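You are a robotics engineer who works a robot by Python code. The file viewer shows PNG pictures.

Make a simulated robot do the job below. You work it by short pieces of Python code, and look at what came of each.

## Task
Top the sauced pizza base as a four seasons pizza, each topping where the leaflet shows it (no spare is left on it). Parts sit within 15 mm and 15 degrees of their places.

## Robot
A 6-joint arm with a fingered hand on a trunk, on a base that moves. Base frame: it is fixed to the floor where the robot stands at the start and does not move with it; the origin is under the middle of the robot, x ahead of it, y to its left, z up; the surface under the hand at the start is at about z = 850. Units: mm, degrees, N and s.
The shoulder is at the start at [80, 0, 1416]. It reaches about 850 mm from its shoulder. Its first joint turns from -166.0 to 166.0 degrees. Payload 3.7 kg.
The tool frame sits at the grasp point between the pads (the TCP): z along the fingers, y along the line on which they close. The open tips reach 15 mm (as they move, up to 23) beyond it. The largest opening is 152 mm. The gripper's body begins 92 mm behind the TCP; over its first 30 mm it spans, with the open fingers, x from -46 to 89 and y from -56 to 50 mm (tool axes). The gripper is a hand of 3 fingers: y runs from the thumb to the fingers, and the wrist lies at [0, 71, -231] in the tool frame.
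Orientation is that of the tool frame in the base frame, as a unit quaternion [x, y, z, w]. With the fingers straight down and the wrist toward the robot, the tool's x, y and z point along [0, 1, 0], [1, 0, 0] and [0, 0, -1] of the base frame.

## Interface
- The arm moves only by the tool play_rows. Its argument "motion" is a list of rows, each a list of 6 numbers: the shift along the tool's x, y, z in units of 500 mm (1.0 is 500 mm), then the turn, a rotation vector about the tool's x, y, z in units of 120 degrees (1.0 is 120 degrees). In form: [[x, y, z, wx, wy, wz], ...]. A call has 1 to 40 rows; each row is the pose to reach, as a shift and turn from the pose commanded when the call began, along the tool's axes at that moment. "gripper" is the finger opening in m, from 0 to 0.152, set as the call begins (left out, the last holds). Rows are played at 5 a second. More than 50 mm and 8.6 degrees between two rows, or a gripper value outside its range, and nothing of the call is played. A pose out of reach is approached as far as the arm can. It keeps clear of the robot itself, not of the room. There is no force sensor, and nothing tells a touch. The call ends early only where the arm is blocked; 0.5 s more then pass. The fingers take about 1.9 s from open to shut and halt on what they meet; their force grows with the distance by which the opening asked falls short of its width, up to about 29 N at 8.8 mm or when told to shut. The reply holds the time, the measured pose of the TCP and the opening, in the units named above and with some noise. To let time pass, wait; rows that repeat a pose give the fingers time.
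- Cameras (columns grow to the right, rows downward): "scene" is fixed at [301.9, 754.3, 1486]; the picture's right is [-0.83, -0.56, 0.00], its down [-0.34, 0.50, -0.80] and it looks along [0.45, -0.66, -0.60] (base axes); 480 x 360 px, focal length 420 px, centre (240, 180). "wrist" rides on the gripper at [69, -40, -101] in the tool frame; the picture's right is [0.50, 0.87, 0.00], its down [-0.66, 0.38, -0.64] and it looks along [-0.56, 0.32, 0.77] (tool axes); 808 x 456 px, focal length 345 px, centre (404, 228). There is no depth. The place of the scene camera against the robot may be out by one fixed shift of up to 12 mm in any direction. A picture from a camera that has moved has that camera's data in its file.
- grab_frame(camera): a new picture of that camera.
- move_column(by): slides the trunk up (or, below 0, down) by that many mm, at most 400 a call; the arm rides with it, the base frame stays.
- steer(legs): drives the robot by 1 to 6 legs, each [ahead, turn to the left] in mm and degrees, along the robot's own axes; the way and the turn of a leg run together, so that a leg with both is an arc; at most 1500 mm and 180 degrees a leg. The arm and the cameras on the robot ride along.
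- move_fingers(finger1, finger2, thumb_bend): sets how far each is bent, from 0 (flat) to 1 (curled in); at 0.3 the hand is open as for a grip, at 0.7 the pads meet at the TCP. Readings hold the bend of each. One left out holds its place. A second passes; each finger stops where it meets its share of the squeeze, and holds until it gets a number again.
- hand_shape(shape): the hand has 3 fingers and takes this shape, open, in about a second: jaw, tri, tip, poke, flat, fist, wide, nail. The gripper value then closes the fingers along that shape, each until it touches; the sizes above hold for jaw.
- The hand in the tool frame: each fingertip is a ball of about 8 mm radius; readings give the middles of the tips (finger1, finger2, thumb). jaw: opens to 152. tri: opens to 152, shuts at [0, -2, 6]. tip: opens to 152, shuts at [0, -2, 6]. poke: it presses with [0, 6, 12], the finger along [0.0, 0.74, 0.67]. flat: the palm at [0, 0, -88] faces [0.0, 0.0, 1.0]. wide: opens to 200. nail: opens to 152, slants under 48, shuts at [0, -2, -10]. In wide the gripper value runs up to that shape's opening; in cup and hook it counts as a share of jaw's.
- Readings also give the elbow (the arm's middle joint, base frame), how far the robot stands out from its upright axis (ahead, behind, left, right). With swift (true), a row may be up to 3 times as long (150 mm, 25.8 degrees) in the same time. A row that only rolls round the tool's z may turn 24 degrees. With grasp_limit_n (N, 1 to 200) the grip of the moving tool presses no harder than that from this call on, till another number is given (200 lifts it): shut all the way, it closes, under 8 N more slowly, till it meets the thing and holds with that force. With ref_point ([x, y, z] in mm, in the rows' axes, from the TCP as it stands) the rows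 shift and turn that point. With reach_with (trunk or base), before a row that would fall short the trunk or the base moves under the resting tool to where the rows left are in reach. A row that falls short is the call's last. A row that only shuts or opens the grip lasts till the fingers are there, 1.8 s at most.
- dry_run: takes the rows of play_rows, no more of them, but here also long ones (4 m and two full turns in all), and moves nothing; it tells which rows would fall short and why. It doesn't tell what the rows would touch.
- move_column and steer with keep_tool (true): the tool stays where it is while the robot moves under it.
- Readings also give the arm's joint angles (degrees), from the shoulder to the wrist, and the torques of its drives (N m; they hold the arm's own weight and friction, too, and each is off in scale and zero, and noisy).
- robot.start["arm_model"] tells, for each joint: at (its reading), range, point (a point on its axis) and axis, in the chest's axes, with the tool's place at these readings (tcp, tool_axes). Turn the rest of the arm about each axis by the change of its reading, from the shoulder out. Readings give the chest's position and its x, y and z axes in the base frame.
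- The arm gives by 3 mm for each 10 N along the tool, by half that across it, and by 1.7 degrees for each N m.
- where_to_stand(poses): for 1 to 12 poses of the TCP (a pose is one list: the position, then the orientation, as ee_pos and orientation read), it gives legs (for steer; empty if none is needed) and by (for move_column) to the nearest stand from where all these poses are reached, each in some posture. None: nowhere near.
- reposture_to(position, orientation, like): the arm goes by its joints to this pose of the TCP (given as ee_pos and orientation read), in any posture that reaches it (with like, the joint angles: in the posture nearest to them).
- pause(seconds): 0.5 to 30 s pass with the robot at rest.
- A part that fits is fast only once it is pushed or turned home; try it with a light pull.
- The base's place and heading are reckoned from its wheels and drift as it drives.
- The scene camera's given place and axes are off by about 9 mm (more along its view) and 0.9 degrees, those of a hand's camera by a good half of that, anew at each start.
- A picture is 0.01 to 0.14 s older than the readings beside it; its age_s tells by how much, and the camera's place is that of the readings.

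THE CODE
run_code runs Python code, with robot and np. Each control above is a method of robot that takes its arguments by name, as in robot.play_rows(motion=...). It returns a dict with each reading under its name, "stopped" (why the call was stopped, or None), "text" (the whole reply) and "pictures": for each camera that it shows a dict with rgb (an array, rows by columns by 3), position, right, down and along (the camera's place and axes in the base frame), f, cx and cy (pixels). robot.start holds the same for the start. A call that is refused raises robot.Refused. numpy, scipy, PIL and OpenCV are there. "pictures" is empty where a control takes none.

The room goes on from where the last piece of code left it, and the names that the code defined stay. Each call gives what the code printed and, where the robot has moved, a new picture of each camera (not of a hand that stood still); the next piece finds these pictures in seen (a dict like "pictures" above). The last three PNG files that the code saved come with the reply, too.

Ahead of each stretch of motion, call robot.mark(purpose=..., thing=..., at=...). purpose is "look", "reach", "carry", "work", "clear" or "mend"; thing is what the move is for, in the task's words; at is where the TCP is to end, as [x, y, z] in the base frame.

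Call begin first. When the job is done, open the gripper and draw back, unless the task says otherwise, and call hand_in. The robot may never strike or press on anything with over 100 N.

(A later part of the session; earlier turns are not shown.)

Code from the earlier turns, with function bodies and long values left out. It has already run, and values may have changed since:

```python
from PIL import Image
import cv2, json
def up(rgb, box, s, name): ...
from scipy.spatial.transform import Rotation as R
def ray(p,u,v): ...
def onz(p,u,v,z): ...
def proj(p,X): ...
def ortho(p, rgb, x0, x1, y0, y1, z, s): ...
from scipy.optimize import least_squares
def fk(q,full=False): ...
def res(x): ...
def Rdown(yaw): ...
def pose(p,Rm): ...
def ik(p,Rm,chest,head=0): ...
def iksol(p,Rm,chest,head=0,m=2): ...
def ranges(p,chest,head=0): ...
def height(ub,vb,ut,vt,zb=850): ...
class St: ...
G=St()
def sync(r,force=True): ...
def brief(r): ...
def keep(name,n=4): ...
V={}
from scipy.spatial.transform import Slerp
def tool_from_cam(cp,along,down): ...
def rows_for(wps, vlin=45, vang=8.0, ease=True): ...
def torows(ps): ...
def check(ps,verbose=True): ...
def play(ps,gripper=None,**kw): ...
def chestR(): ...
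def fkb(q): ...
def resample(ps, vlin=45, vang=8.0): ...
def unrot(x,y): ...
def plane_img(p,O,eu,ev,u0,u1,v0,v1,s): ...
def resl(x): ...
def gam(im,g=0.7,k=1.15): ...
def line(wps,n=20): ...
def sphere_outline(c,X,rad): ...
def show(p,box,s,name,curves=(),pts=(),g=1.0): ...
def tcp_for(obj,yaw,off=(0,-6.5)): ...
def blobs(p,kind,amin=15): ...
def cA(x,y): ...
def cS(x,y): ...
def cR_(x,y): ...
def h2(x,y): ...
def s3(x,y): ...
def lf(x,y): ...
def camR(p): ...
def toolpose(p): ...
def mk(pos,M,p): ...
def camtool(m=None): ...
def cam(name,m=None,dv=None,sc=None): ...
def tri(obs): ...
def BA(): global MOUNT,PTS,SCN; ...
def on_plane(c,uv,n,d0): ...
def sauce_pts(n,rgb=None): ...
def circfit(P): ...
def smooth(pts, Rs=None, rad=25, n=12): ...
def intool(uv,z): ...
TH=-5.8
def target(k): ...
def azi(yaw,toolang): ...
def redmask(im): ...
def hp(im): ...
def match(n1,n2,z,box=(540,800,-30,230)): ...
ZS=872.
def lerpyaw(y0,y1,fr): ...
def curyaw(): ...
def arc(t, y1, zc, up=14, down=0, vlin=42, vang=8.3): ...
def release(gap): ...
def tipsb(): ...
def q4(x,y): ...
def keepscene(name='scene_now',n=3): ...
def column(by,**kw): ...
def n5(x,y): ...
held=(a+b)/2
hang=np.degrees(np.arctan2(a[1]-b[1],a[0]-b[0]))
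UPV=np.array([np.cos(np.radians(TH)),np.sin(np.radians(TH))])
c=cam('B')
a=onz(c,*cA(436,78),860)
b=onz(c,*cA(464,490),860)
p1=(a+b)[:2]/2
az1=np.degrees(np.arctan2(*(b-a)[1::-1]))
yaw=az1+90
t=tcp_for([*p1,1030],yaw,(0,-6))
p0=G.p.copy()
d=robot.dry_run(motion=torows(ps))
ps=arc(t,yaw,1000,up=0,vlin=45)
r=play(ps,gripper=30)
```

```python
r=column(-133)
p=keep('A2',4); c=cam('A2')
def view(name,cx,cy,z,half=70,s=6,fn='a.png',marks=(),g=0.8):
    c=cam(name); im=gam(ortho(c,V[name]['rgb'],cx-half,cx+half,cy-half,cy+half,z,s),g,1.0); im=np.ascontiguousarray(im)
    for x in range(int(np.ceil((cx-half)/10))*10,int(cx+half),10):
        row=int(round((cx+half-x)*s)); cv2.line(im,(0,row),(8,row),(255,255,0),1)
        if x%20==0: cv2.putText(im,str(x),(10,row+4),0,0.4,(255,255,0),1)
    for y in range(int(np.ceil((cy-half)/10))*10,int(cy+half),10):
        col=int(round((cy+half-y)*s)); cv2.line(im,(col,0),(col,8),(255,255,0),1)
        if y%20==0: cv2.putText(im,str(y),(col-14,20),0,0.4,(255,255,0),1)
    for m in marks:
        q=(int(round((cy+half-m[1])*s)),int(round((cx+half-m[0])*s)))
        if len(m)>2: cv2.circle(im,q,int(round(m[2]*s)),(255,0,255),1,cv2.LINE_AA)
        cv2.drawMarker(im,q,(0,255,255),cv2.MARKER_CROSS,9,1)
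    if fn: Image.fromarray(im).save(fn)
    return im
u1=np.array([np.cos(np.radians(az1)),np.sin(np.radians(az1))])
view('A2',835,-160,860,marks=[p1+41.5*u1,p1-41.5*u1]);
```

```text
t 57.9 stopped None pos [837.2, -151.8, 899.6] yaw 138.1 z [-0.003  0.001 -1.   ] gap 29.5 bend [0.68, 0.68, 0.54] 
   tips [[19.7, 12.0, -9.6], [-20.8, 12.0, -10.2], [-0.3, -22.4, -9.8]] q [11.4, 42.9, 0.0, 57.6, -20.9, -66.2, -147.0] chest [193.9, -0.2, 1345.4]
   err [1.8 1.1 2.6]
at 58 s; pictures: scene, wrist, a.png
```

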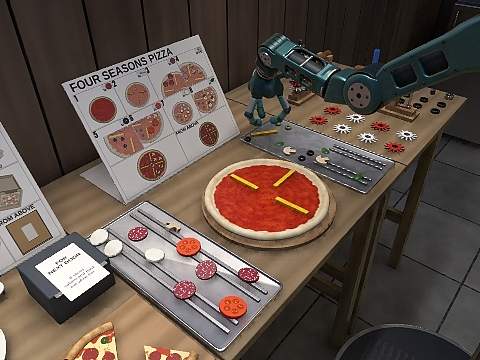

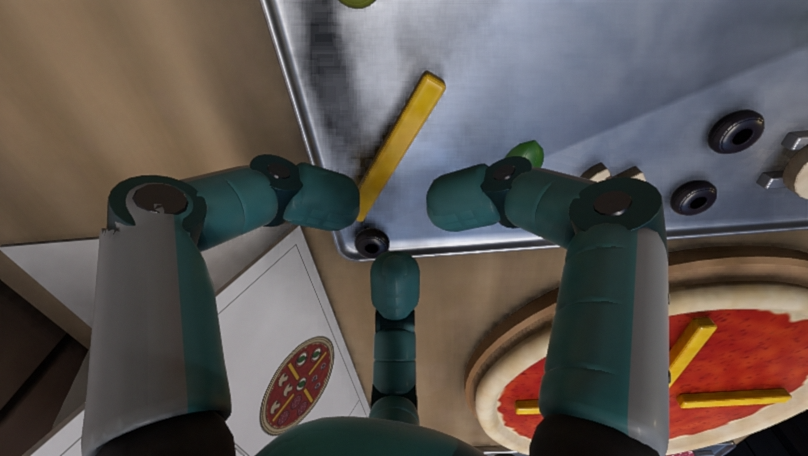

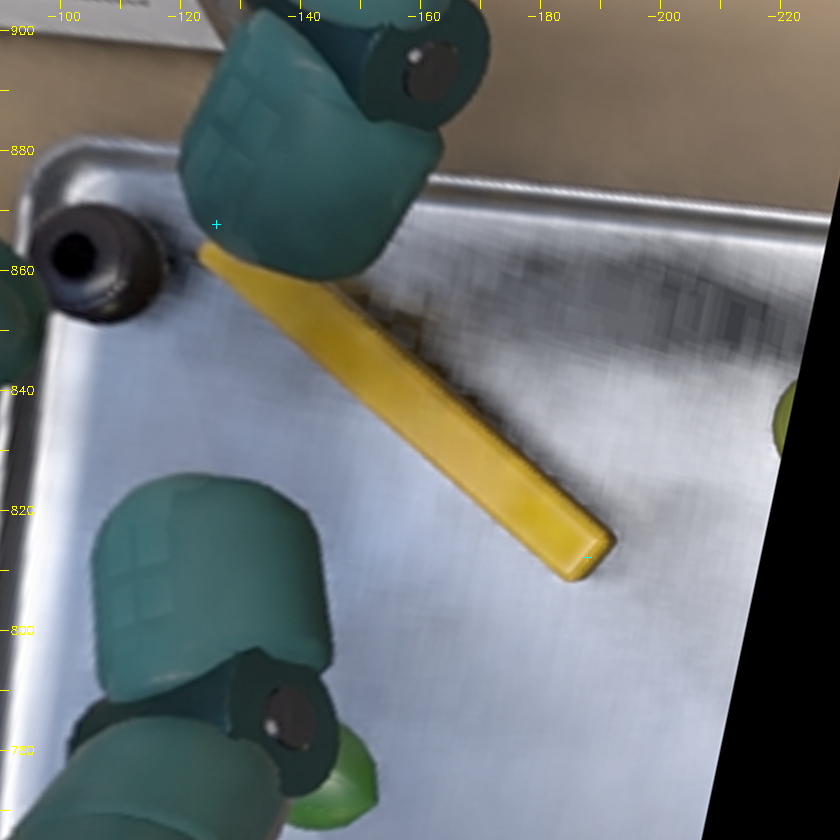

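```python
def descend(t,yaw,steps=(14,4,0),vlin=16,**kw):
    Rm=Rdown(yaw); t=np.array(t,float); top=t+[0,0,steps[0]]
    ps=resample(line([(top,Rm)]),vlin=vlin+8) if np.linalg.norm(top-G.p)>3 else []
    ps+=[(t+[0,0,dz],Rm) for dz in steps[1:]]
    assert check(ps)==0
    return play(ps,**kw)
def shut(n=5,rows=1):
    return play([(G.p.copy(),G.R.copy())]*rows,gripper=0,grasp_limit_n=n)
def lift(steps=(3,10,19,30)):
    t=G.p.copy(); return play([(t+[0,0,dz],G.R.copy()) for dz in steps])
yaw=138.8
t=tcp_for([838.5,-157.6,851.8],yaw,(-8,-6))
r=descend(t,yaw); print(r['joint torques']); keep('A3',2)
if abs(G.mp[2]-852.3)<1.6 and np.linalg.norm((G.mp-t)[:2])<2.5:
    r=shut(5); print(r['joint torques'])
    robot.mark(purpose='carry',thing='pepper strip',at=[677,168,873])
    r=lift(); p=keep('A4',3)
    show(p,(250,50,540,340),3.5,'a.png',g=0.8)
```

```text
t 59.0 stopped None pos [829.1, -158.8, 855.5] yaw 138.6 z [-0.004 -0.002 -1.   ] gap 29.5 bend [0.68, 0.68, 0.54] 
   tips [[19.7, 12.0, -9.6], [-20.8, 12.0, -10.2], [-0.3, -22.4, -9.8]] q [12.4, 41.6, 0.0, 50.2, -21.7, -57.6, -145.1] chest [194.2, -0.1, 1345.3]
   err [0.4 0.9 3.7] 0.3 deg
[-0.3, 12.95, 0.02, 5.11, -0.29, 0.74, 0.24]
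at 59 s; pictures: scene, wrist
```

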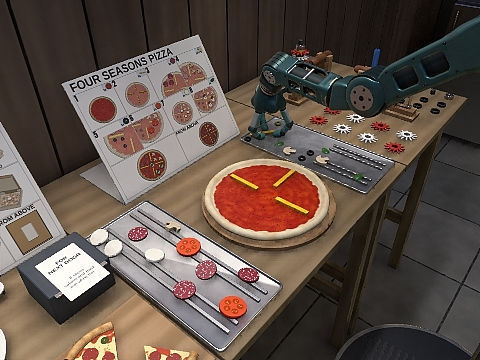

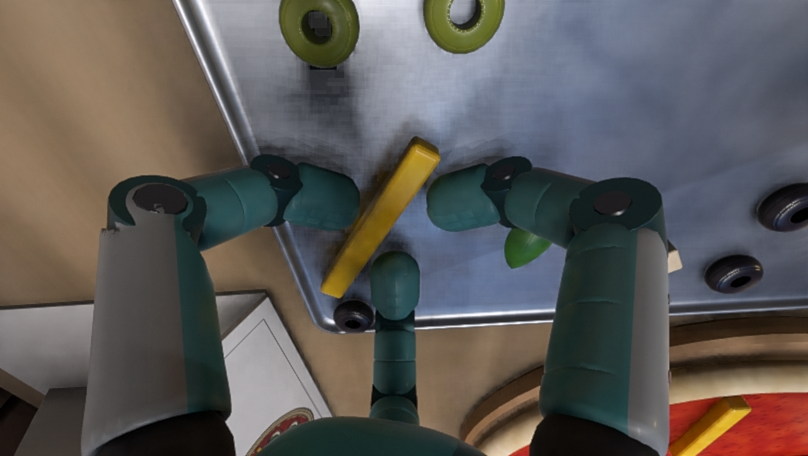

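```python
def rebias(k=0.7):
    G.p=G.p+k*(G.mp-G.p)
rebias(0.9)
r=play([(t.copy(),Rdown(yaw))]); print(r['joint torques']); keep('A3',2)
if abs(G.mp[2]-852.3)<1.6 and np.linalg.norm((G.mp-t)[:2])<2.5:
    r=shut(5); print(r['joint torques'])
    robot.mark(purpose='carry',thing='pepper strip',at=[677,168,873])
    r=lift(); p=keep('A4',3)
    show(p,(250,50,540,340),3.5,'a.png',g=0.8)
```

```text
t 59.5 stopped None pos [828.9, -159.9, 853.3] yaw 138.6 z [ 0.001 -0.002 -1.   ] gap 29.5 bend [0.68, 0.68, 0.54] 
   tips [[19.7, 10.9, -9.7], [-20.8, 12.0, -10.2], [-0.3, -22.4, -9.8]] q [12.5, 41.5, 0.0, 49.9, -21.7, -57.1, -145.0] chest [194.2, -0.1, 1345.4]
   err [ 0.2 -0.2  1.5] 0.3 deg
[0.19, 12.24, -0.45, 4.49, -0.2, 0.64, 0.19]
t 60.2 stopped None pos [828.4, -160.0, 853.6] yaw 138.6 z [ 0.001 -0.002 -1.   ] gap 15.7 bend [0.72, 0.72, 0.58] 
   tips [[14.4, 7.8, -8.5], [-14.7, 7.8, -8.7], [-0.1, -16.6, -9.0]] q [12.5, 41.5, 0.0, 50.0, -21.7, -57.1, -145.0] chest [193.8, -0.1, 1345.4]
   err [-0.3 -0.3  1.8] 0.3 deg
[-0.51, 12.3, -0.13, 4.54, -0.2, 0.5, 0.23]
t 61.5 stopped None pos [830.0, -159.3, 880.2] yaw 138.6 z [-0.002 -0.001 -1.   ] gap 13.9 bend [0.73, 0.73, 0.57] 
   tips [[12.2, 6.6, -10.1], [-11.0, 6.3, -10.1], [0.3, -17.2, -9.9]] q [12.4, 41.2, 0.0, 56.5, -20.4, -63.1, -147.5] chest [194.0, -0.1, 1345.3]
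   err [ 1.3  0.4 -1.6] 0.3 deg
at 62 s; pictures: scene, wrist, a.png
```

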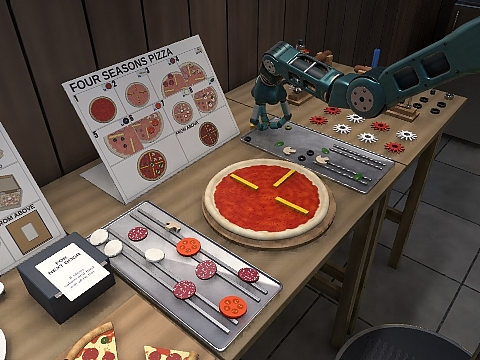

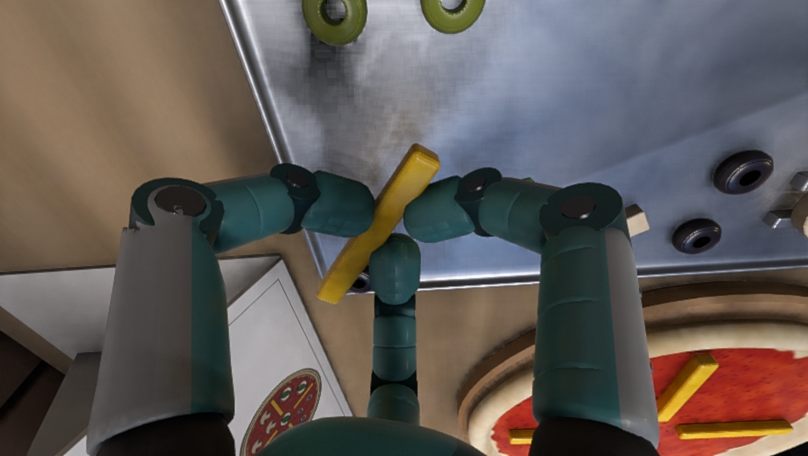

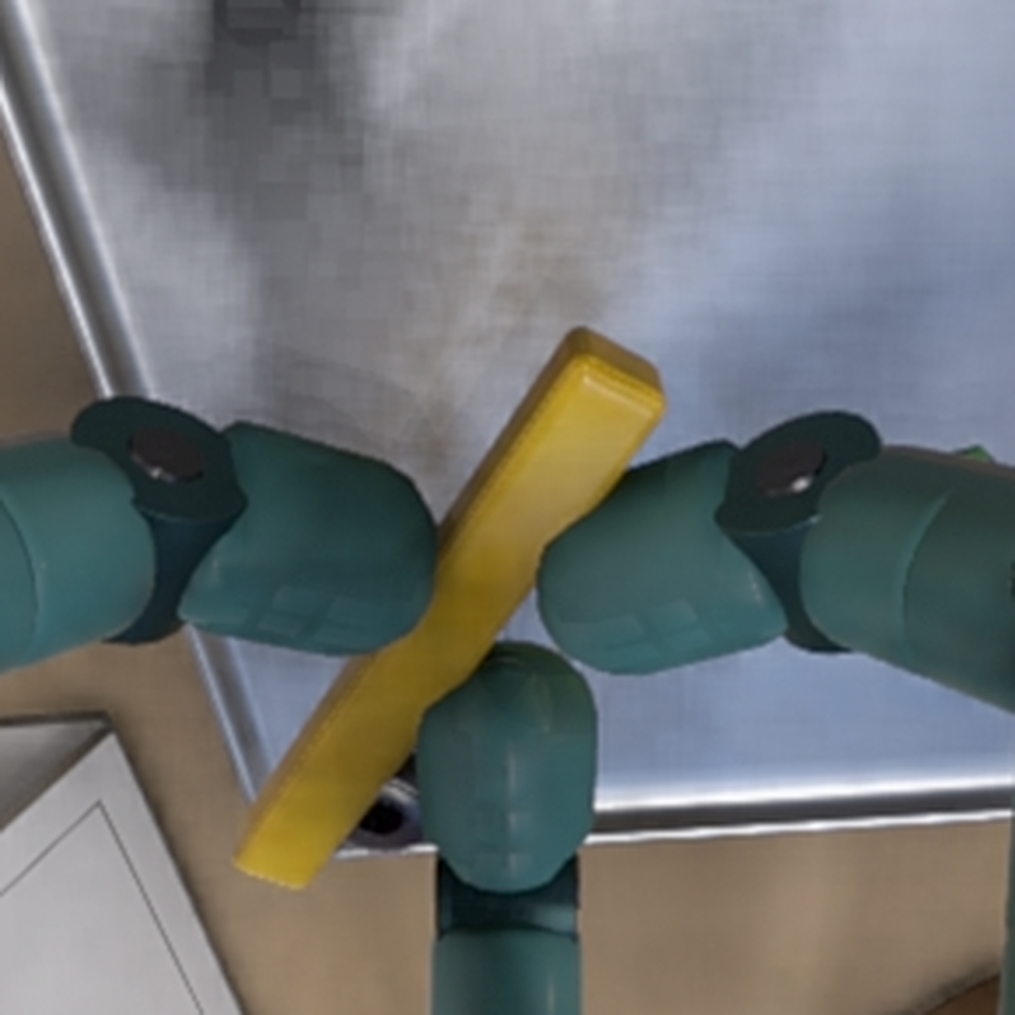

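```python
def q35(x,y): return (250+x/3.5,50+y/3.5)
ua,ub=q35(620,385),q35(268,876)
a=intool(ua,-7.3); b=intool(ub,-7.3); held=(a+b)/2; hang=np.degrees(np.arctan2(a[1]-b[1],a[0]-b[0])); print(held,hang,np.linalg.norm(a-b))
rebias(0.5)
yaw=TH+180+hang
t=tcp_for([*target('pL'),ZS+9],yaw,held[:2])
robot.mark(purpose='carry',thing='pepper strip',at=(t-[0,0,8]).round(0).tolist())
ps=arc(t,yaw,908,up=10,down=8,vlin=42); print(len(ps),check(ps),[a.round(0).tolist() for a,_ in ps])
d=robot.dry_run(motion=torows(ps)); print(d['text'])
if 'every row' in d['text']:
    r=play(ps); print(r['joint torques']); p=keep('A5',4); c=cam('A5')
    a=onz(c,*ua,p['tp'][0][2]+7.3); b=onz(c,*ub,p['tp'][0][2]+7.3); print((a+b)/2,target('pL'),np.degrees(np.arctan2(b[1]-a[1],b[0]-a[0])))
    print(circfit(np.array([onz(c,u,v,872) for u,v in sauce_pts('A5')])))
```

```text
[-10.28437311  -5.92505041  -7.3       ] 0.7434399172335564 83.86263239523808
10 0 [[819.0, -137.0, 899.0], [803.0, -102.0, 904.0], [786.0, -68.0, 906.0], [770.0, -33.0, 907.0], [754.0, 2.0, 908.0], [737.0, 36.0, 907.0], [721.0, 71.0, 905.0], [705.0, 106.0, 902.0], [688.0, 140.0, 897.0], [676.0, 166.0, 881.0]]
every row is in reach
fingertips at the last pose, as now bent (base frame): [[669.0, 155.0, 891.0], [672.0, 178.0, 891.0], [694.0, 165.0, 891.0]]
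t 64.2 stopped None pos [677.1, 166.8, 880.6] yaw 175.1 z [ 0.  0. -1.] gap 13.3 bend [0.73, 0.73, 0.57] 
   tips [[11.3, 7.0, -9.9], [-11.0, 6.3, -10.1], [0.3, -17.2, -9.9]] q [-27.7, 15.7, 0.0, 101.0, -20.6, -82.0, -150.9] chest [194.3, -0.3, 1345.3]
   err [ 0.9  0.5 -0.4] 0.1 deg
[-0.36, 6.9, -0.55, 4.8, -0.2, 0.68, 0.24]
[683.77848414 176.32827835 887.81676144] [683.04562543 175.98835845] 84.26975762135052
(array([674.7, 104.2, 121.8]), np.float64(1.4))
at 64 s; pictures: scene, wrist
```

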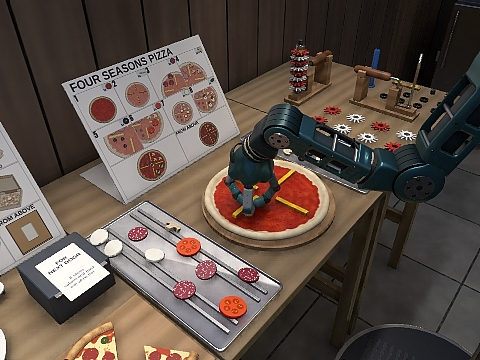

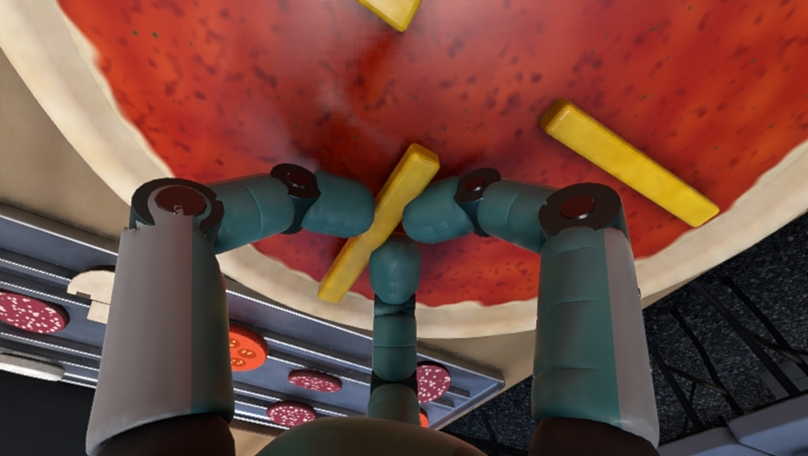

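```python
t=G.p+[-0.4,0,-7.3]
r=play([(t+[0,0,2],G.R.copy()),(t,G.R.copy())]); print(r['joint torques'])
robot.mark(purpose='clear',thing='pepper strip',at=(G.p+[0,0,20]).round(0).tolist())
r=play([(G.p.copy(),G.R.copy())],gripper=28,grasp_limit_n=10)
r=lift((7,20))
t=np.array([665,375,925.]); yaw=174
robot.mark(purpose='reach',thing='salami slice',at=[663,400,862])
ps=arc(t,yaw,925,up=0); print(len(ps),check(ps))
r=play(ps,gripper=56)
p=keep('B1',6)
Image.fromarray(gam(ortho(cam('B1'),p['rgb'],510,930,240,480,862,3.8),0.8,1)).rotate(90,expand=True).save('a.png')
```

```text
t 65.1 stopped None pos [677.2, 166.9, 872.7] yaw 174.9 z [ 0.     0.003 -1.   ] gap 13.2 bend [0.73, 0.73, 0.57] 
   tips [[11.3, 7.0, -9.9], [-11.0, 6.3, -10.1], [0.3, -17.2, -9.9]] q [-27.7, 15.2, 0.0, 99.9, -20.6, -80.5, -150.3] chest [194.0, 0.1, 1345.3]
   err [ 1.4  0.6 -1. ] 0.2 deg
[-0.65, 7.65, -0.3, 4.81, -0.2, 0.78, 0.33]
t 66.2 stopped None pos [677.2, 166.8, 872.9] yaw 174.9 z [ 0.     0.003 -1.   ] gap 27.2 bend [0.69, 0.69, 0.54] 
   tips [[18.1, 10.6, -9.8], [-18.5, 10.7, -10.3], [-0.3, -23.2, -9.7]] q [-27.7, 15.2, 0.0, 99.9, -20.6, -80.5, -150.3] chest [194.1, -0.0, 1345.3]
   err [ 1.4  0.5 -0.8] 0.2 deg
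t 67.0 stopped None pos [677.8, 167.9, 892.9] yaw 174.9 z [ 0.001  0.001 -1.   ] gap 27.2 bend [0.69, 0.69, 0.55] 
   tips [[19.3, 11.3, -10.5], [-18.5, 10.7, -10.3], [-0.6, -21.7, -9.9]] q [-27.7, 16.3, 0.0, 102.7, -20.5, -84.1, -151.7] chest [194.1, -0.0, 1345.3]
   err [ 2.   1.6 -0.8] 0.1 deg
6 0
t 68.7 stopped None pos [667.3, 373.6, 925.5] yaw 173.8 z [ 0.003 -0.006 -1.   ] gap 55.2 bend [0.58, 0.58, 0.45] 
   tips [[31.3, 17.5, -4.9], [-31.1, 17.3, -5.2], [0.3, -36.2, -5.3]] q [-50.0, 39.5, 0.0, 69.8, -32.6, -85.1, -128.3] chest [194.0, -0.5, 1345.3]
   err [ 2.3 -1.4  0.5] 0.4 deg
at 69 s; pictures: scene, wrist, a.png
```

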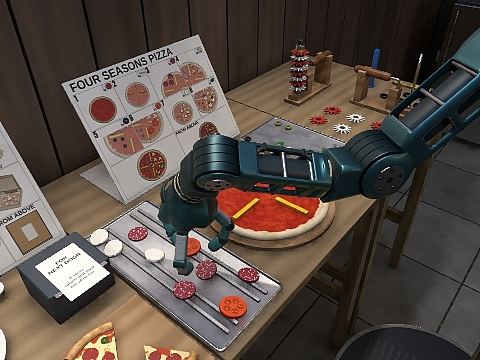

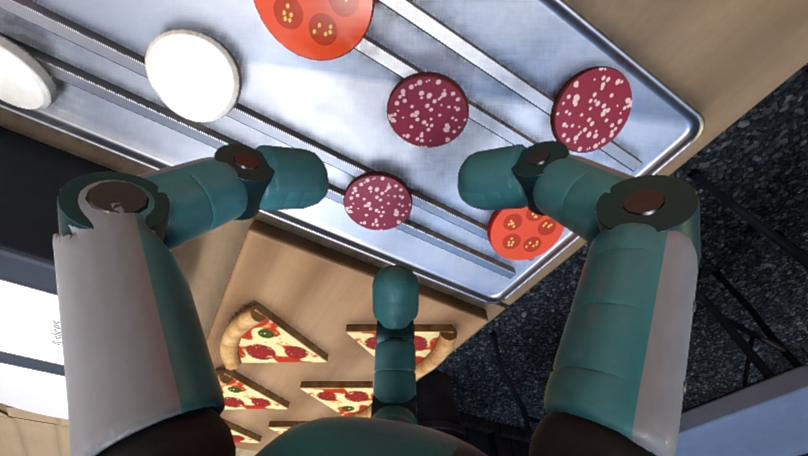

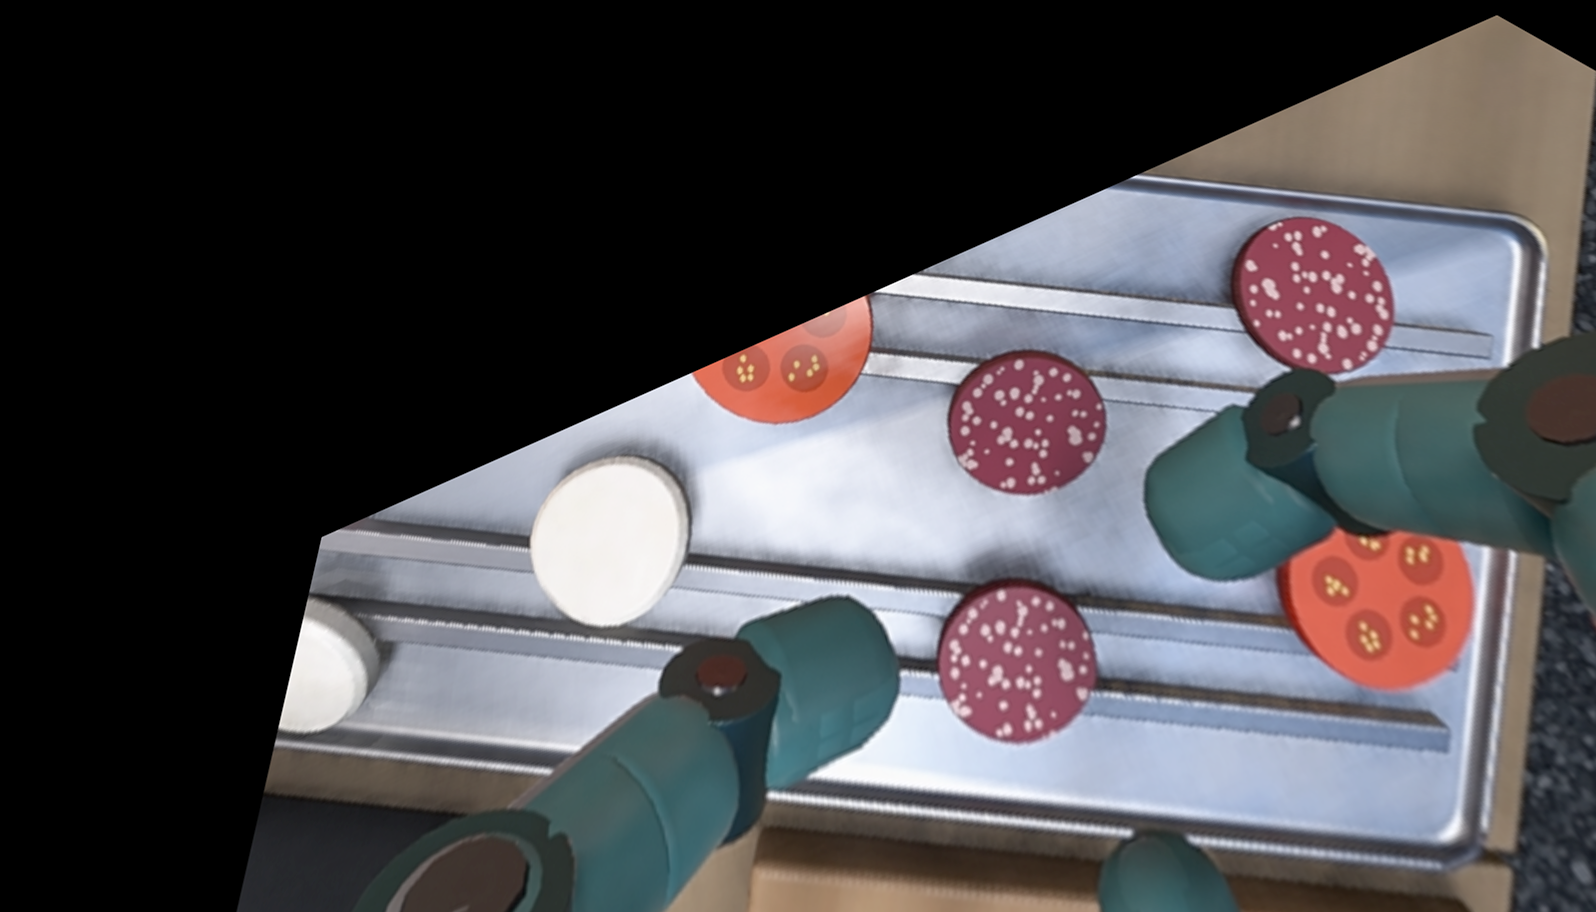

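```python
from scipy.spatial import ConvexHull
def mask_of(im,kind):
    hsv=cv2.cvtColor(im,cv2.COLOR_RGB2HSV).astype(int); h,s,v=hsv[...,0],hsv[...,1],hsv[...,2]
    f=im.astype(float); r_,g_,b_=f[...,0],f[...,1],f[...,2]
    if kind=='sal': m=((h>160)|(h<3))&(s>70)&(v>25)
    if kind=='tom': m=((h<10)|(h>176))&(s>120)&(v>50)
    if kind=='green': m=(h>38)&(h<75)&(s>80)&(v>22)&(g_>1.25*b_)
    return m.astype(np.uint8)
def contour_near(name,X,kind,rad=30):
    c=cam(name); uv=proj(c,X); im=V[name]['rgb']; m=mask_of(im,kind)
    m=cv2.morphologyEx(m,cv2.MORPH_CLOSE,np.ones((3,3),np.uint8))
    cs,_=cv2.findContours(m,cv2.RETR_EXTERNAL,cv2.CHAIN_APPROX_NONE)
    best=max(cs,key=lambda q: cv2.pointPolygonTest(q,(float(uv[0]),float(uv[1])),True) if cv2.contourArea(q)>30 else -1e9)
    hull=cv2.convexHull(best); P=best[:,0,:].astype(float)
    hv=hull[:,0,:].astype(float)
    keep_=[q for q in P if abs(cv2.pointPolygonTest(hull,(q[0],q[1]),True))<0.8 and 1<q[0]<im.shape[1]-2 and 1<q[1]<im.shape[0]-2]
    return np.array(keep_)+.5
def disc_pts(x,r,h,n=48):
    nz=np.array([np.tan(np.radians(x[3])),np.tan(np.radians(x[4])),1]); nz/=np.linalg.norm(nz)
    a=np.cross([0,1,0],nz); a/=np.linalg.norm(a); b=np.cross(nz,a); t=np.linspace(0,2*np.pi,n,endpoint=False)[:,None]
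    ring=np.array(x[:3])+r*(a*np.cos(t)+b*np.sin(t))
    return np.vstack([ring+nz*h/2,ring-nz*h/2]),nz
def sil(c,pts):
    uv=proj(c,pts); H=ConvexHull(uv); return uv[H.vertices],H.equations
def fit_disc(conts,x0,r,h,free_rh=False,prior=None):
    def f(x):
        rr,hh=(x[5],x[6]) if free_rh else (r,h)
        pts,_=disc_pts(x,rr,hh); out=[]
        for n,P in conts.items():
            _,E=sil(cam(n),pts); d=(P@E[:,:2].T+E[:,2]).max(1)+0.45
            out.append(d*np.sqrt(30/len(P)))
        if prior is not None: out.append(prior(x))
        return np.concatenate(out)
    s=least_squares(f,list(x0)+([r,h] if free_rh else []),loss='soft_l1',f_scale=0.4,diff_step=None)
    return s.x,np.std(s.fun)
def overlay(conts,x,r,h,fn='a.png'):
    ims=[]
    for n in conts:
        c=cam(n); poly,_=sil(c,disc_pts(x,r,h)[0]); ce=poly.mean(0); w=int(max(np.ptp(poly,axis=0))*0.75+4)
        box=(int(ce[0])-w,int(ce[1])-w,int(ce[0])+w,int(ce[1])+w); s=300/(2*w)
        im=np.ascontiguousarray(gam(np.array(Image.fromarray(V[n]['rgb']).crop(box).resize((300,300),Image.LANCZOS)),0.8,1))
        top=proj(c,disc_pts(x,r,h)[0][:48])
        for q in (poly,top): cv2.polylines(im,[((q-box[:2])*s).round().astype(np.int32)],True,(0,255,0),1,cv2.LINE_AA)
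        ims.append(im)
    return np.hstack(ims+[np.zeros((300,300,3),np.uint8)]*(4-len(ims)))
FD={}; rows=[]
for k,X,views in (('s2',[662.6,412.7,862],('B1','scene','Z2')),('s3',[659.7,352,860],('B1','scene','Z2','A5')),('s4',[584,318,860],('B1','scene','Z2'))):
    conts={n:contour_near(n,X,'sal') for n in views}
    x,sd=fit_disc(conts,X+[0,0],20.5,4,True); print(k,x.round(1),round(sd,2)); FD[k]=x
    rows.append(overlay(conts,x,x[5],x[6]))
Image.fromarray(np.vstack(rows)).save('a.png')
```

```text
s2 [ 6.630e+02  4.138e+02  8.610e+02 -3.000e-01  3.100e+00  2.020e+01
  7.100e+00] 0.94
s3 [660.  352.1 860.1   1.5  17.7  20.1   6. ] 0.88
s4 [584.6 317.2 860.8  -2.3 -13.7  20.5   3.1] 0.73
at 69 s; pictures: a.png
```

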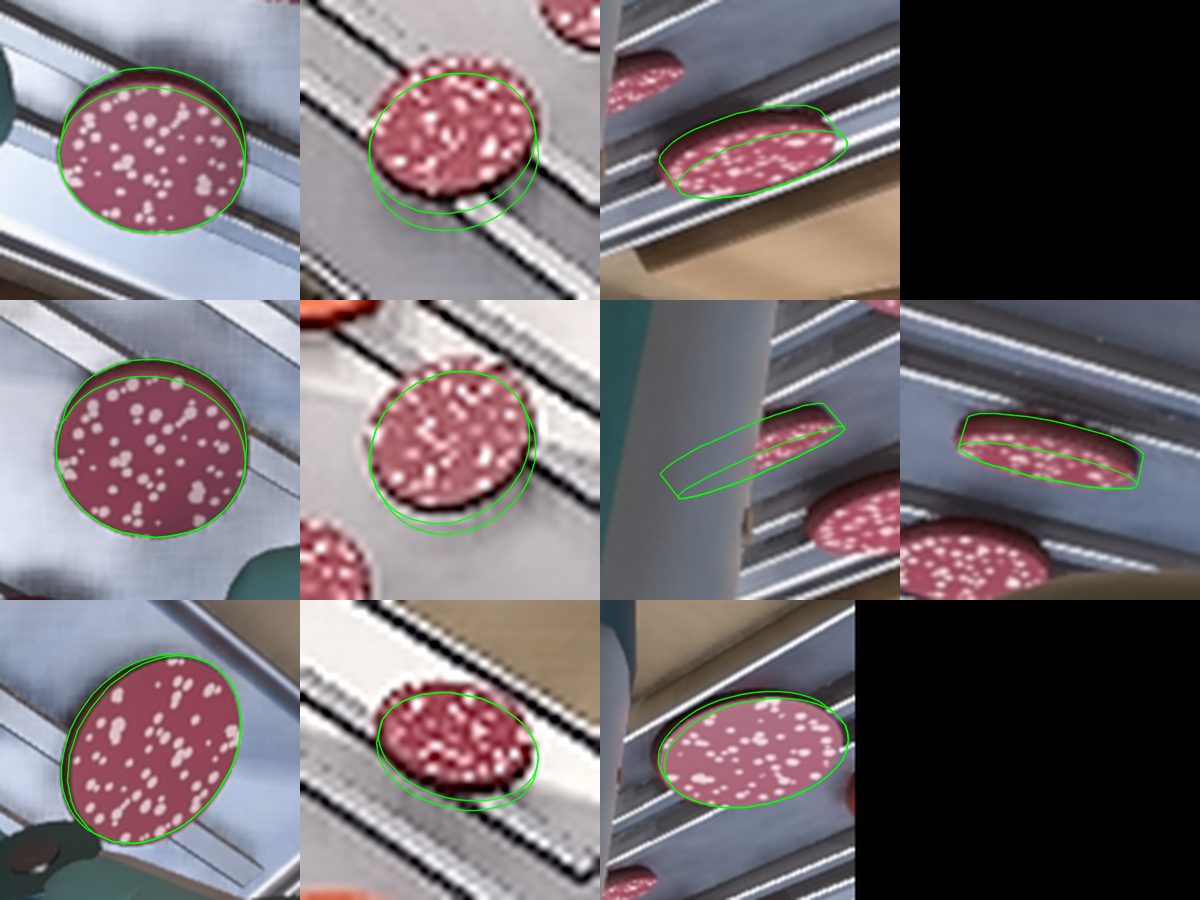

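```python
np.set_printoptions(suppress=True)
rows=[]
for k,X,views in (('s2',[662.6,412.7,862],('B1','Z2','A5')),('s3',[659.7,352,860],('B1','A5')),('s4',[584,318,860],('B1','Z2','Z'))):
    conts={n:contour_near(n,X,'sal') for n in views}
    x,sd=fit_disc(conts,X+[0,0],20.5,4,False); print(k,x.round(1),round(sd,2)); FD[k]=x
    rows.append(overlay(conts,x,20.5,4))
Image.fromarray(np.vstack(rows)).save('a.png')
def Rtilt(yaw,nz):
    nz=np.array(nz,float)/np.linalg.norm(nz); ax=np.cross([0,0,1],nz); s=np.linalg.norm(ax)
    return (R.from_rotvec(ax/s*np.arcsin(s)).as_matrix() if s>1e-9 else np.eye(3))@Rdown(yaw)
def nvec(tilt,az): return np.array([np.sin(np.radians(tilt))*np.cos(np.radians(az)),np.sin(np.radians(tilt))*np.sin(np.radians(az)),np.cos(np.radians(tilt))])
def q_of(p,Rm,chest=None,head=None):
    s=ik(p,Rm,G.chest if chest is None else np.array(chest,float),G.head if head is None else head)
    return None if s is None else (s[0] if s[0][5]<0 else s[1]).round(0)[[0,1,3,4,5,6]].tolist()
for yw in (84,190,197,204): print('s3',yw,q_of([660,352,860],Rtilt(yw,nvec(15,84))))
for yw in (144,): print('s4',yw,q_of([584,318,860],Rtilt(yw,nvec(15,264))),q_of([584,318,890],Rtilt(yw,nvec(15,264))))
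for k,yw in (('s1',141),('s2',159),('s3',177)): print(k,q_of([*target(k),875],Rdown(yw)),q_of([*target(k),905],Rdown(yw)))
```

```text
s2 [663.  414.3 860.9  -2.2  -1.7] 0.71
s3 [659.8 352.4 859.9   1.4  13.6] 0.37
s4 [584.8 317.2 860.6  -3.9 -12.4] 0.65
s3 84 None
s3 190 [-51.0, 41.0, 51.0, -34.0, -74.0, -140.0]
s3 197 [-50.0, 40.0, 54.0, -29.0, -72.0, -148.0]
s3 204 [-50.0, 39.0, 57.0, -25.0, -71.0, -156.0]
s4 144 [-51.0, 17.0, 95.0, -32.0, -96.0, -97.0] [-51.0, 18.0, 99.0, -32.0, -101.0, -100.0]
s1 [-22.0, 32.0, 73.0, -34.0, -84.0, -122.0] [-22.0, 33.0, 78.0, -34.0, -88.0, -125.0]
s2 [-23.0, 21.0, 91.0, -27.0, -82.0, -139.0] [-23.0, 23.0, 95.0, -27.0, -87.0, -142.0]
s3 [-27.0, 23.0, 88.0, -19.0, -76.0, -151.0] [-27.0, 24.0, 93.0, -19.0, -81.0, -153.0]
at 69 s; pictures: a.png
```

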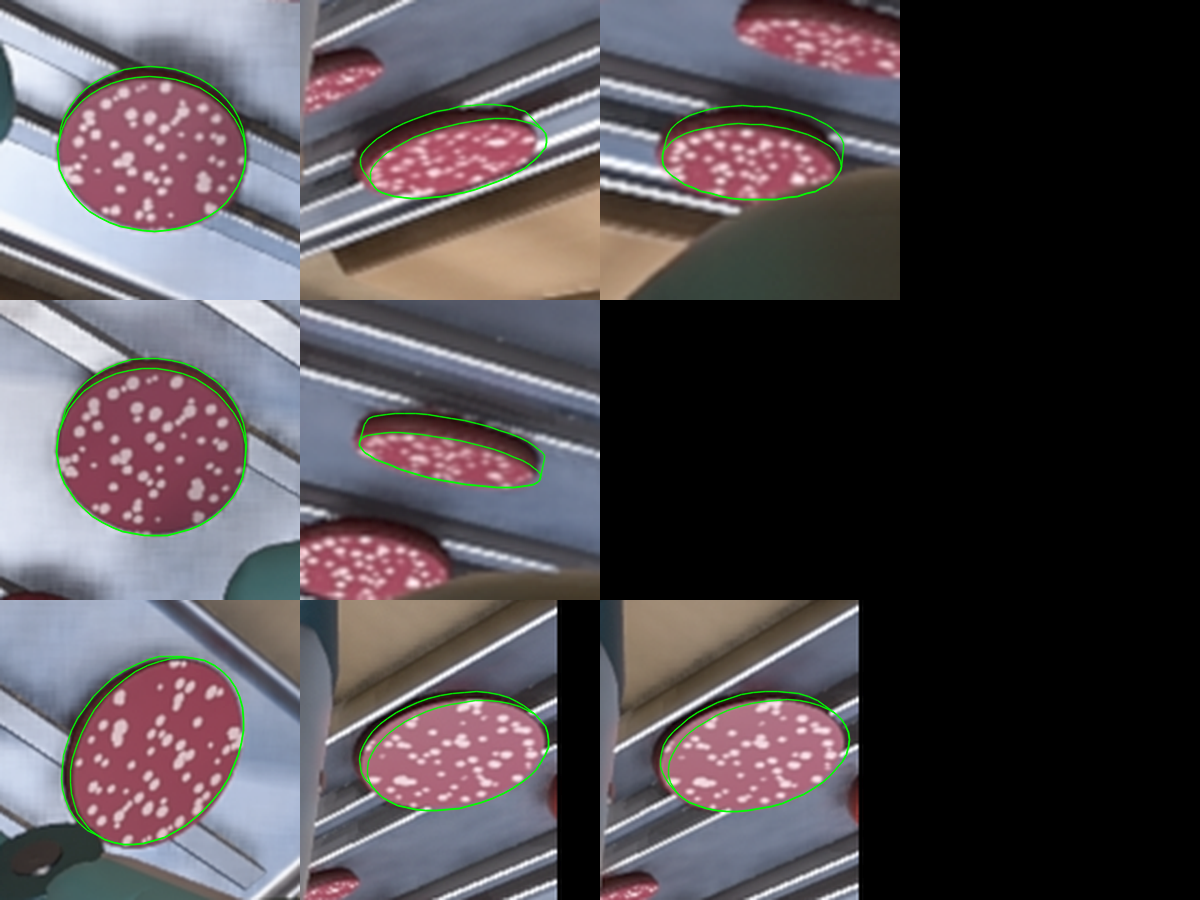

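```python
rebias(0.6)
yaw=174.2
t=tcp_for([663,413.6,860],yaw,(0,-1))
robot.mark(purpose='reach',thing='salami slice',at=t.round(0).tolist())
Rm=Rdown(yaw)
ps=resample(smooth([t+[0,0,28],t+[0,0,10]],[Rm,Rm],15),vlin=24)+[(t+[0,0,3],Rm),(t,Rm)]; check(ps)
r=play(ps,gripper=50); print(r['joint torques']); print(tipsb().round(1))
p=keep('B2',3)
view('B2',663,413,864,half=55,s=7,marks=[(663,413.6,20.5)]+[(*x[:2],8) for x in tipsb()]);
```

```text
t 70.2 stopped None pos [661.9, 417.1, 859.1] yaw 173.8 z [ 0.001 -0.004 -1.   ] gap 49.8 bend [0.61, 0.61, 0.47] 
   tips [[28.3, 15.9, -8.7], [-28.5, 17.5, -9.5], [0.5, -33.0, -8.8]] q [-53.3, 46.3, 0.0, 41.7, -36.4, -69.4, -113.2] chest [194.0, 0.3, 1345.3]
   err [-0.1  3.4 -0.9] 0.4 deg
[-0.1, 13.94, -0.13, 4.64, -0.47, 0.47, 0.19]
[[643.  390.7 867.9]
 [647.5 447.4 868.5]
 [694.6 413.1 868. ]]
at 70 s; pictures: scene, wrist, a.png
```

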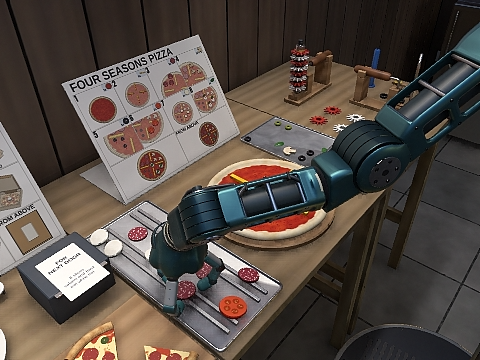

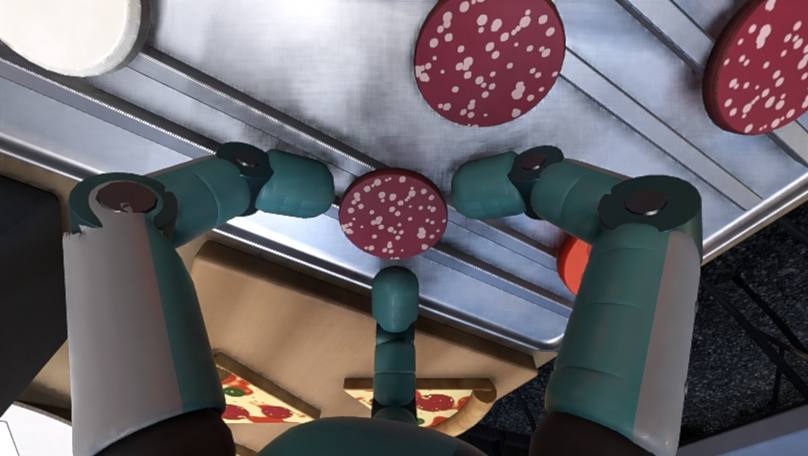

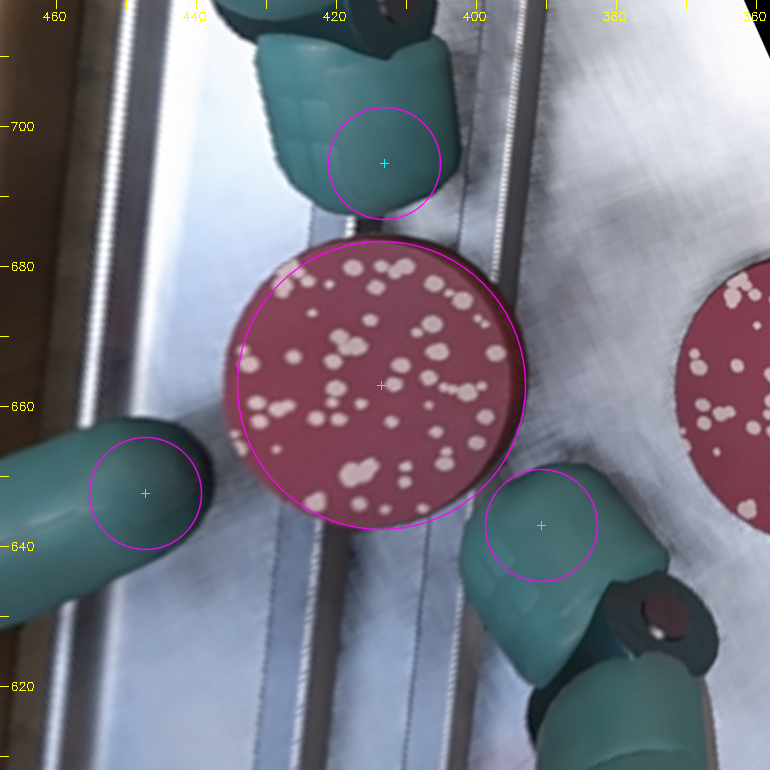

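```python
r=shut(5); keep('B3',2)
robot.mark(purpose='carry',thing='salami slice',at=[*target('s2').round(0).tolist(),875])
r=lift(); p=keep('B4',3)
show(p,(270,110,520,340),4,'a.png',g=0.8)
```

```text
t 71.3 stopped None pos [663.6, 415.1, 859.3] yaw 173.8 z [ 0.001 -0.004 -1.   ] gap 36.7 bend [0.65, 0.67, 0.51] 
   tips [[23.5, 13.1, -10.4], [-20.6, 12.0, -9.9], [0.1, -28.9, -9.8]] q [-53.3, 46.3, 0.0, 41.8, -36.4, -69.4, -113.3] chest [194.0, 0.1, 1345.3]
   err [ 1.6  1.4 -0.7] 0.4 deg
t 72.6 stopped None pos [660.8, 415.7, 889.3] yaw 173.8 z [ 0.001 -0.004 -1.   ] gap 36.4 bend [0.66, 0.67, 0.51] 
   tips [[23.5, 13.1, -10.4], [-20.6, 12.0, -9.9], [-0.4, -28.1, -9.9]] q [-53.4, 44.8, 0.0, 51.4, -34.9, -76.0, -118.2] chest [194.0, -0.0, 1345.3]
   err [-1.2  2.  -0.7] 0.5 deg
at 73 s; pictures: scene, wrist, a.png
```

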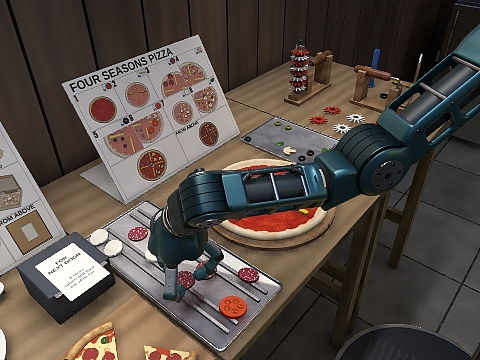

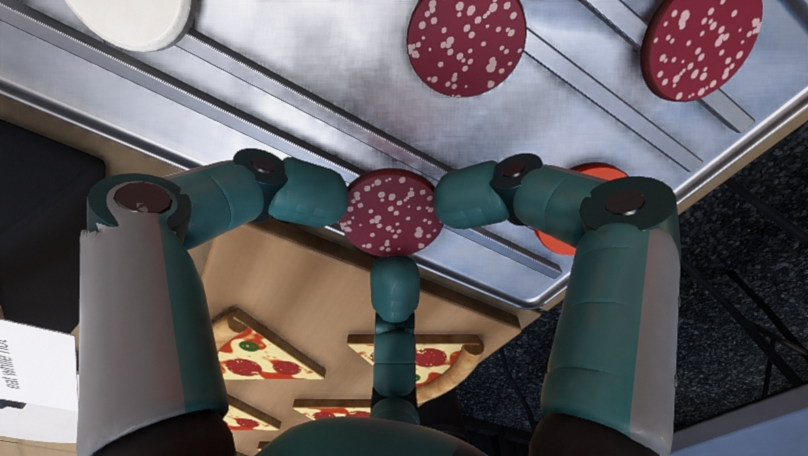

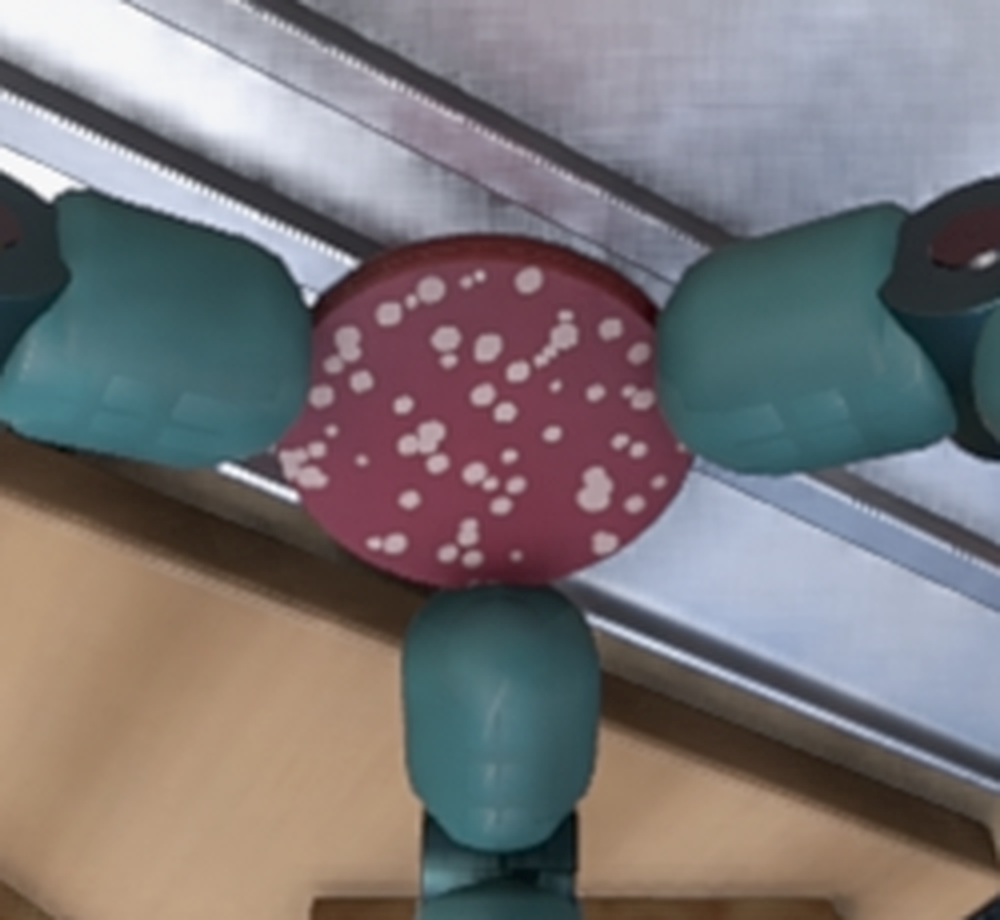

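```python
def held_disc(name,kind,r,h,z0):
    c=cam(name); t,Rm=V[name]['tp']; X=t+Rm@np.array([0,-1,z0])
    P=contour_near(name,X,kind); ct=camtool()
    def f(x):
        _,E=sil(ct,disc_pts(x,r,h)[0]); d=(P@E[:,:2].T+E[:,2]).max(1)+0.45
        return np.r_[d*np.sqrt(30/len(P)),(x[2]-z0)/1.5,x[3]/3,x[4]/3]
    s=least_squares(f,[0,-1,z0,0,0],loss='soft_l1',f_scale=0.4); return s.x
hd=held_disc('B4','sal',20.5,4,-2.7); print(hd.round(1))
def carry(xy,yaw,off,zend,thing,zc=908,up=8,hover=8,vlin=42):
    t=tcp_for([*xy,zend+hover],yaw,off)
    robot.mark(purpose='carry',thing=thing,at=(t-[0,0,hover]).round(0).tolist())
    ps=arc(t,yaw,zc,up=up,down=8,vlin=vlin); assert check(ps)==0
    d=robot.dry_run(motion=torows(ps)); assert 'every row' in d['text'], d['text']
    r=play(ps); return t-[0,0,hover]
def pizza_check(n):
    c=cam(n); P=sauce_pts(n)
    if len(P)>50: print('pizza',circfit(np.array([onz(c,u,v,872) for u,v in P])),len(P))
rebias(0.5)
yaw=159
t=carry(target('s2'),yaw,hd[:2],ZS+2,'salami slice')
p=keep('B5',3); pizza_check('B5'); print(p['tp'][0]+p['tp'][1]@hd[:3],target('s2'))
```

```text
[-0.2 -1.4  0.5 -2.9 -2.1]
t 74.7 stopped None pos [716.6, 135.9, 881.4] yaw 159.2 z [-0.003 -0.002 -1.   ] gap 35.4 bend [0.66, 0.67, 0.51] 
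   tips [[22.3, 13.0, -9.9], [-20.6, 12.0, -9.9], [-0.4, -28.1, -9.9]] q [-23.5, 21.4, 0.0, 92.1, -26.9, -83.5, -139.9] chest [194.1, -0.2, 1345.4]
   err [-0.3 -1.  -0.6] 0.3 deg
pizza (array([674.5, 102.6, 122.9]), np.float64(1.3)) 484
[717.61529842 136.22299259 880.50581   ] [718.28255202 136.59980364]
at 75 s; pictures: scene, wrist
```

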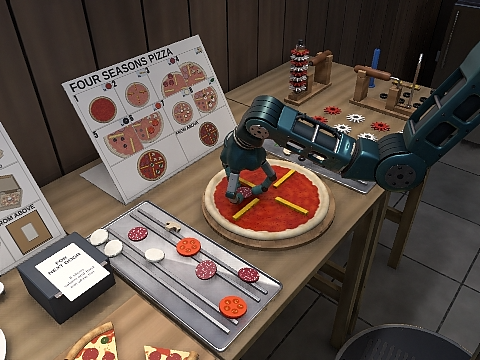

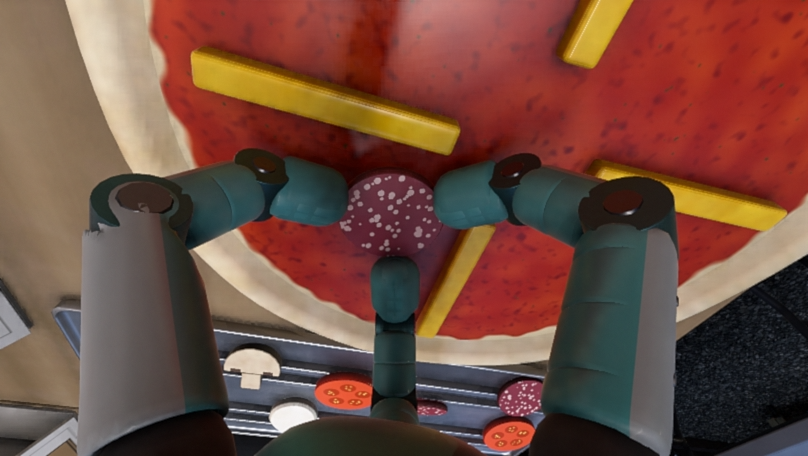

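```python
def setdown(t,gap,thing,liftsteps=(7,20),n=10):
    rebias(0.5); Rm=G.R.copy(); t=np.array(t,float)
    r=play([(t+[0,0,2.5],Rm),(t,Rm)]); print(r['joint torques'])
    robot.mark(purpose='clear',thing=thing,at=(t+[0,0,liftsteps[-1]]).round(0).tolist())
    r=play([(G.p.copy(),G.R.copy())],gripper=gap,grasp_limit_n=n); print(r['joint torques'])
def arcR(t,R1,zc,up=14,down=0,vlin=42,vang=8.3,pre=()):
    p0=G.p.copy(); t=np.array(t,float); out=[(p0,G.R.copy())]
    a=p0-G.R[:,2]*up; b=t-R1[:,2]*down
    for s in np.linspace(0,1,6)[1:]: out.append((p0+(a-p0)*s,G.R.copy()))
    Rs=Slerp([0,1],R.from_matrix([G.R,R1]))
    c1=np.r_[a[:2]+(b-a)[:2]*0.08,max(zc+(zc-a[2])*0.3,a[2])]; c2=np.r_[b[:2]-(b-a)[:2]*0.12,max(zc+(zc-b[2])*0.3,b[2])]
    for s in np.linspace(0,1,41)[1:]:
        out.append(((1-s)**3*a+3*(1-s)**2*s*c1+3*(1-s)*s*s*c2+s**3*b,Rs(s).as_matrix()))
    if down:
        for s in np.linspace(0,1,6)[1:]: out.append((b+(t-b)*s,R1))
    return resample(out,vlin,vang)
def away(t,R1,zc,first=(7,20),down=0,**kw):
    # rise straight off, then on to t in the same call
    p0=G.p.copy(); ps=[(p0-G.R[:,2]*dz,G.R.copy()) for dz in first]
    G.p=ps[-1][0].copy(); ps+=arcR(t,R1,zc,up=0,down=down); G.p=p0
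    assert check(ps)==0
    d=robot.dry_run(motion=torows(ps)); assert 'every row' in d['text'], d['text']
    return play(ps,**kw)
setdown(t+[0,0,-0.3],48,'salami slice'); keep('B6',2)
n3=nvec(14,84); R3=Rtilt(203,n3); c3=np.array([659.8,352.3,860])
def grasp_tcp(c,Rm,off): return np.array(c,float)-Rm@np.array(off,float)
g3=grasp_tcp(c3,R3,(0,-1,-2.5))
robot.mark(purpose='reach',thing='salami slice',at=g3.round(0).tolist())
r=away(g3+n3*30,R3,912,down=6)
p=keep('C1',4)
conts={n:contour_near(n,c3,'sal') for n in ('B1','B2','B4','C1')}
x,sd=fit_disc(conts,[*c3,1.4,13.6],20.2,4,True); print(x.round(1),sd)
Image.fromarray(overlay(conts,x,x[5],x[6])).save('a.png')
```

```text
t 75.5 stopped None pos [717.3, 137.1, 874.1] yaw 159.2 z [-0.001 -0.003 -1.   ] gap 35.9 bend [0.66, 0.67, 0.51] 
   tips [[22.3, 13.0, -9.9], [-20.6, 12.0, -9.9], [-0.4, -28.1, -9.9]] q [-23.5, 21.3, 0.0, 90.7, -27.1, -82.0, -139.3] chest [192.4, 0.1, 1344.3]
   err [0.4 0.2 0.4] 0.3 deg
[0.06, 6.78, -0.51, 3.04, -0.17, 0.48, 0.28]
t 76.6 stopped None pos [718.3, 135.9, 872.4] yaw 159.2 z [-0.002 -0.004 -1.   ] gap 48.5 bend [0.62, 0.62, 0.48] 
   tips [[27.9, 16.3, -10.0], [-28.1, 15.7, -10.9], [-0.1, -33.0, -9.6]] q [-23.5, 21.2, 0.0, 90.6, -27.1, -81.9, -139.2] chest [193.0, -1.0, 1344.1]
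   err [ 1.4 -1.  -1.3] 0.3 deg
[-0.55, 9.3, -0.3, 4.03, -0.3, 0.69, 0.3]
t 78.9 stopped None pos [658.6, 354.8, 886.7] yaw -157.8 z [-0.024 -0.241 -0.97 ] gap 48.4 bend [0.62, 0.62, 0.48] 
   tips [[27.9, 16.3, -10.0], [-28.1, 15.7, -10.9], [-0.1, -33.0, -9.6]] q [-50.1, 38.7, 0.0, 63.1, -24.5, -76.5, -157.0] chest [193.3, -0.9, 1344.1]
   err [-1.  -3.7 -0.1] 0.1 deg
[659.8 353.1 857.5   1.3  14.6  21.1   4.2] 0.6261027848157594
at 79 s; pictures: scene, wrist, a.png
```

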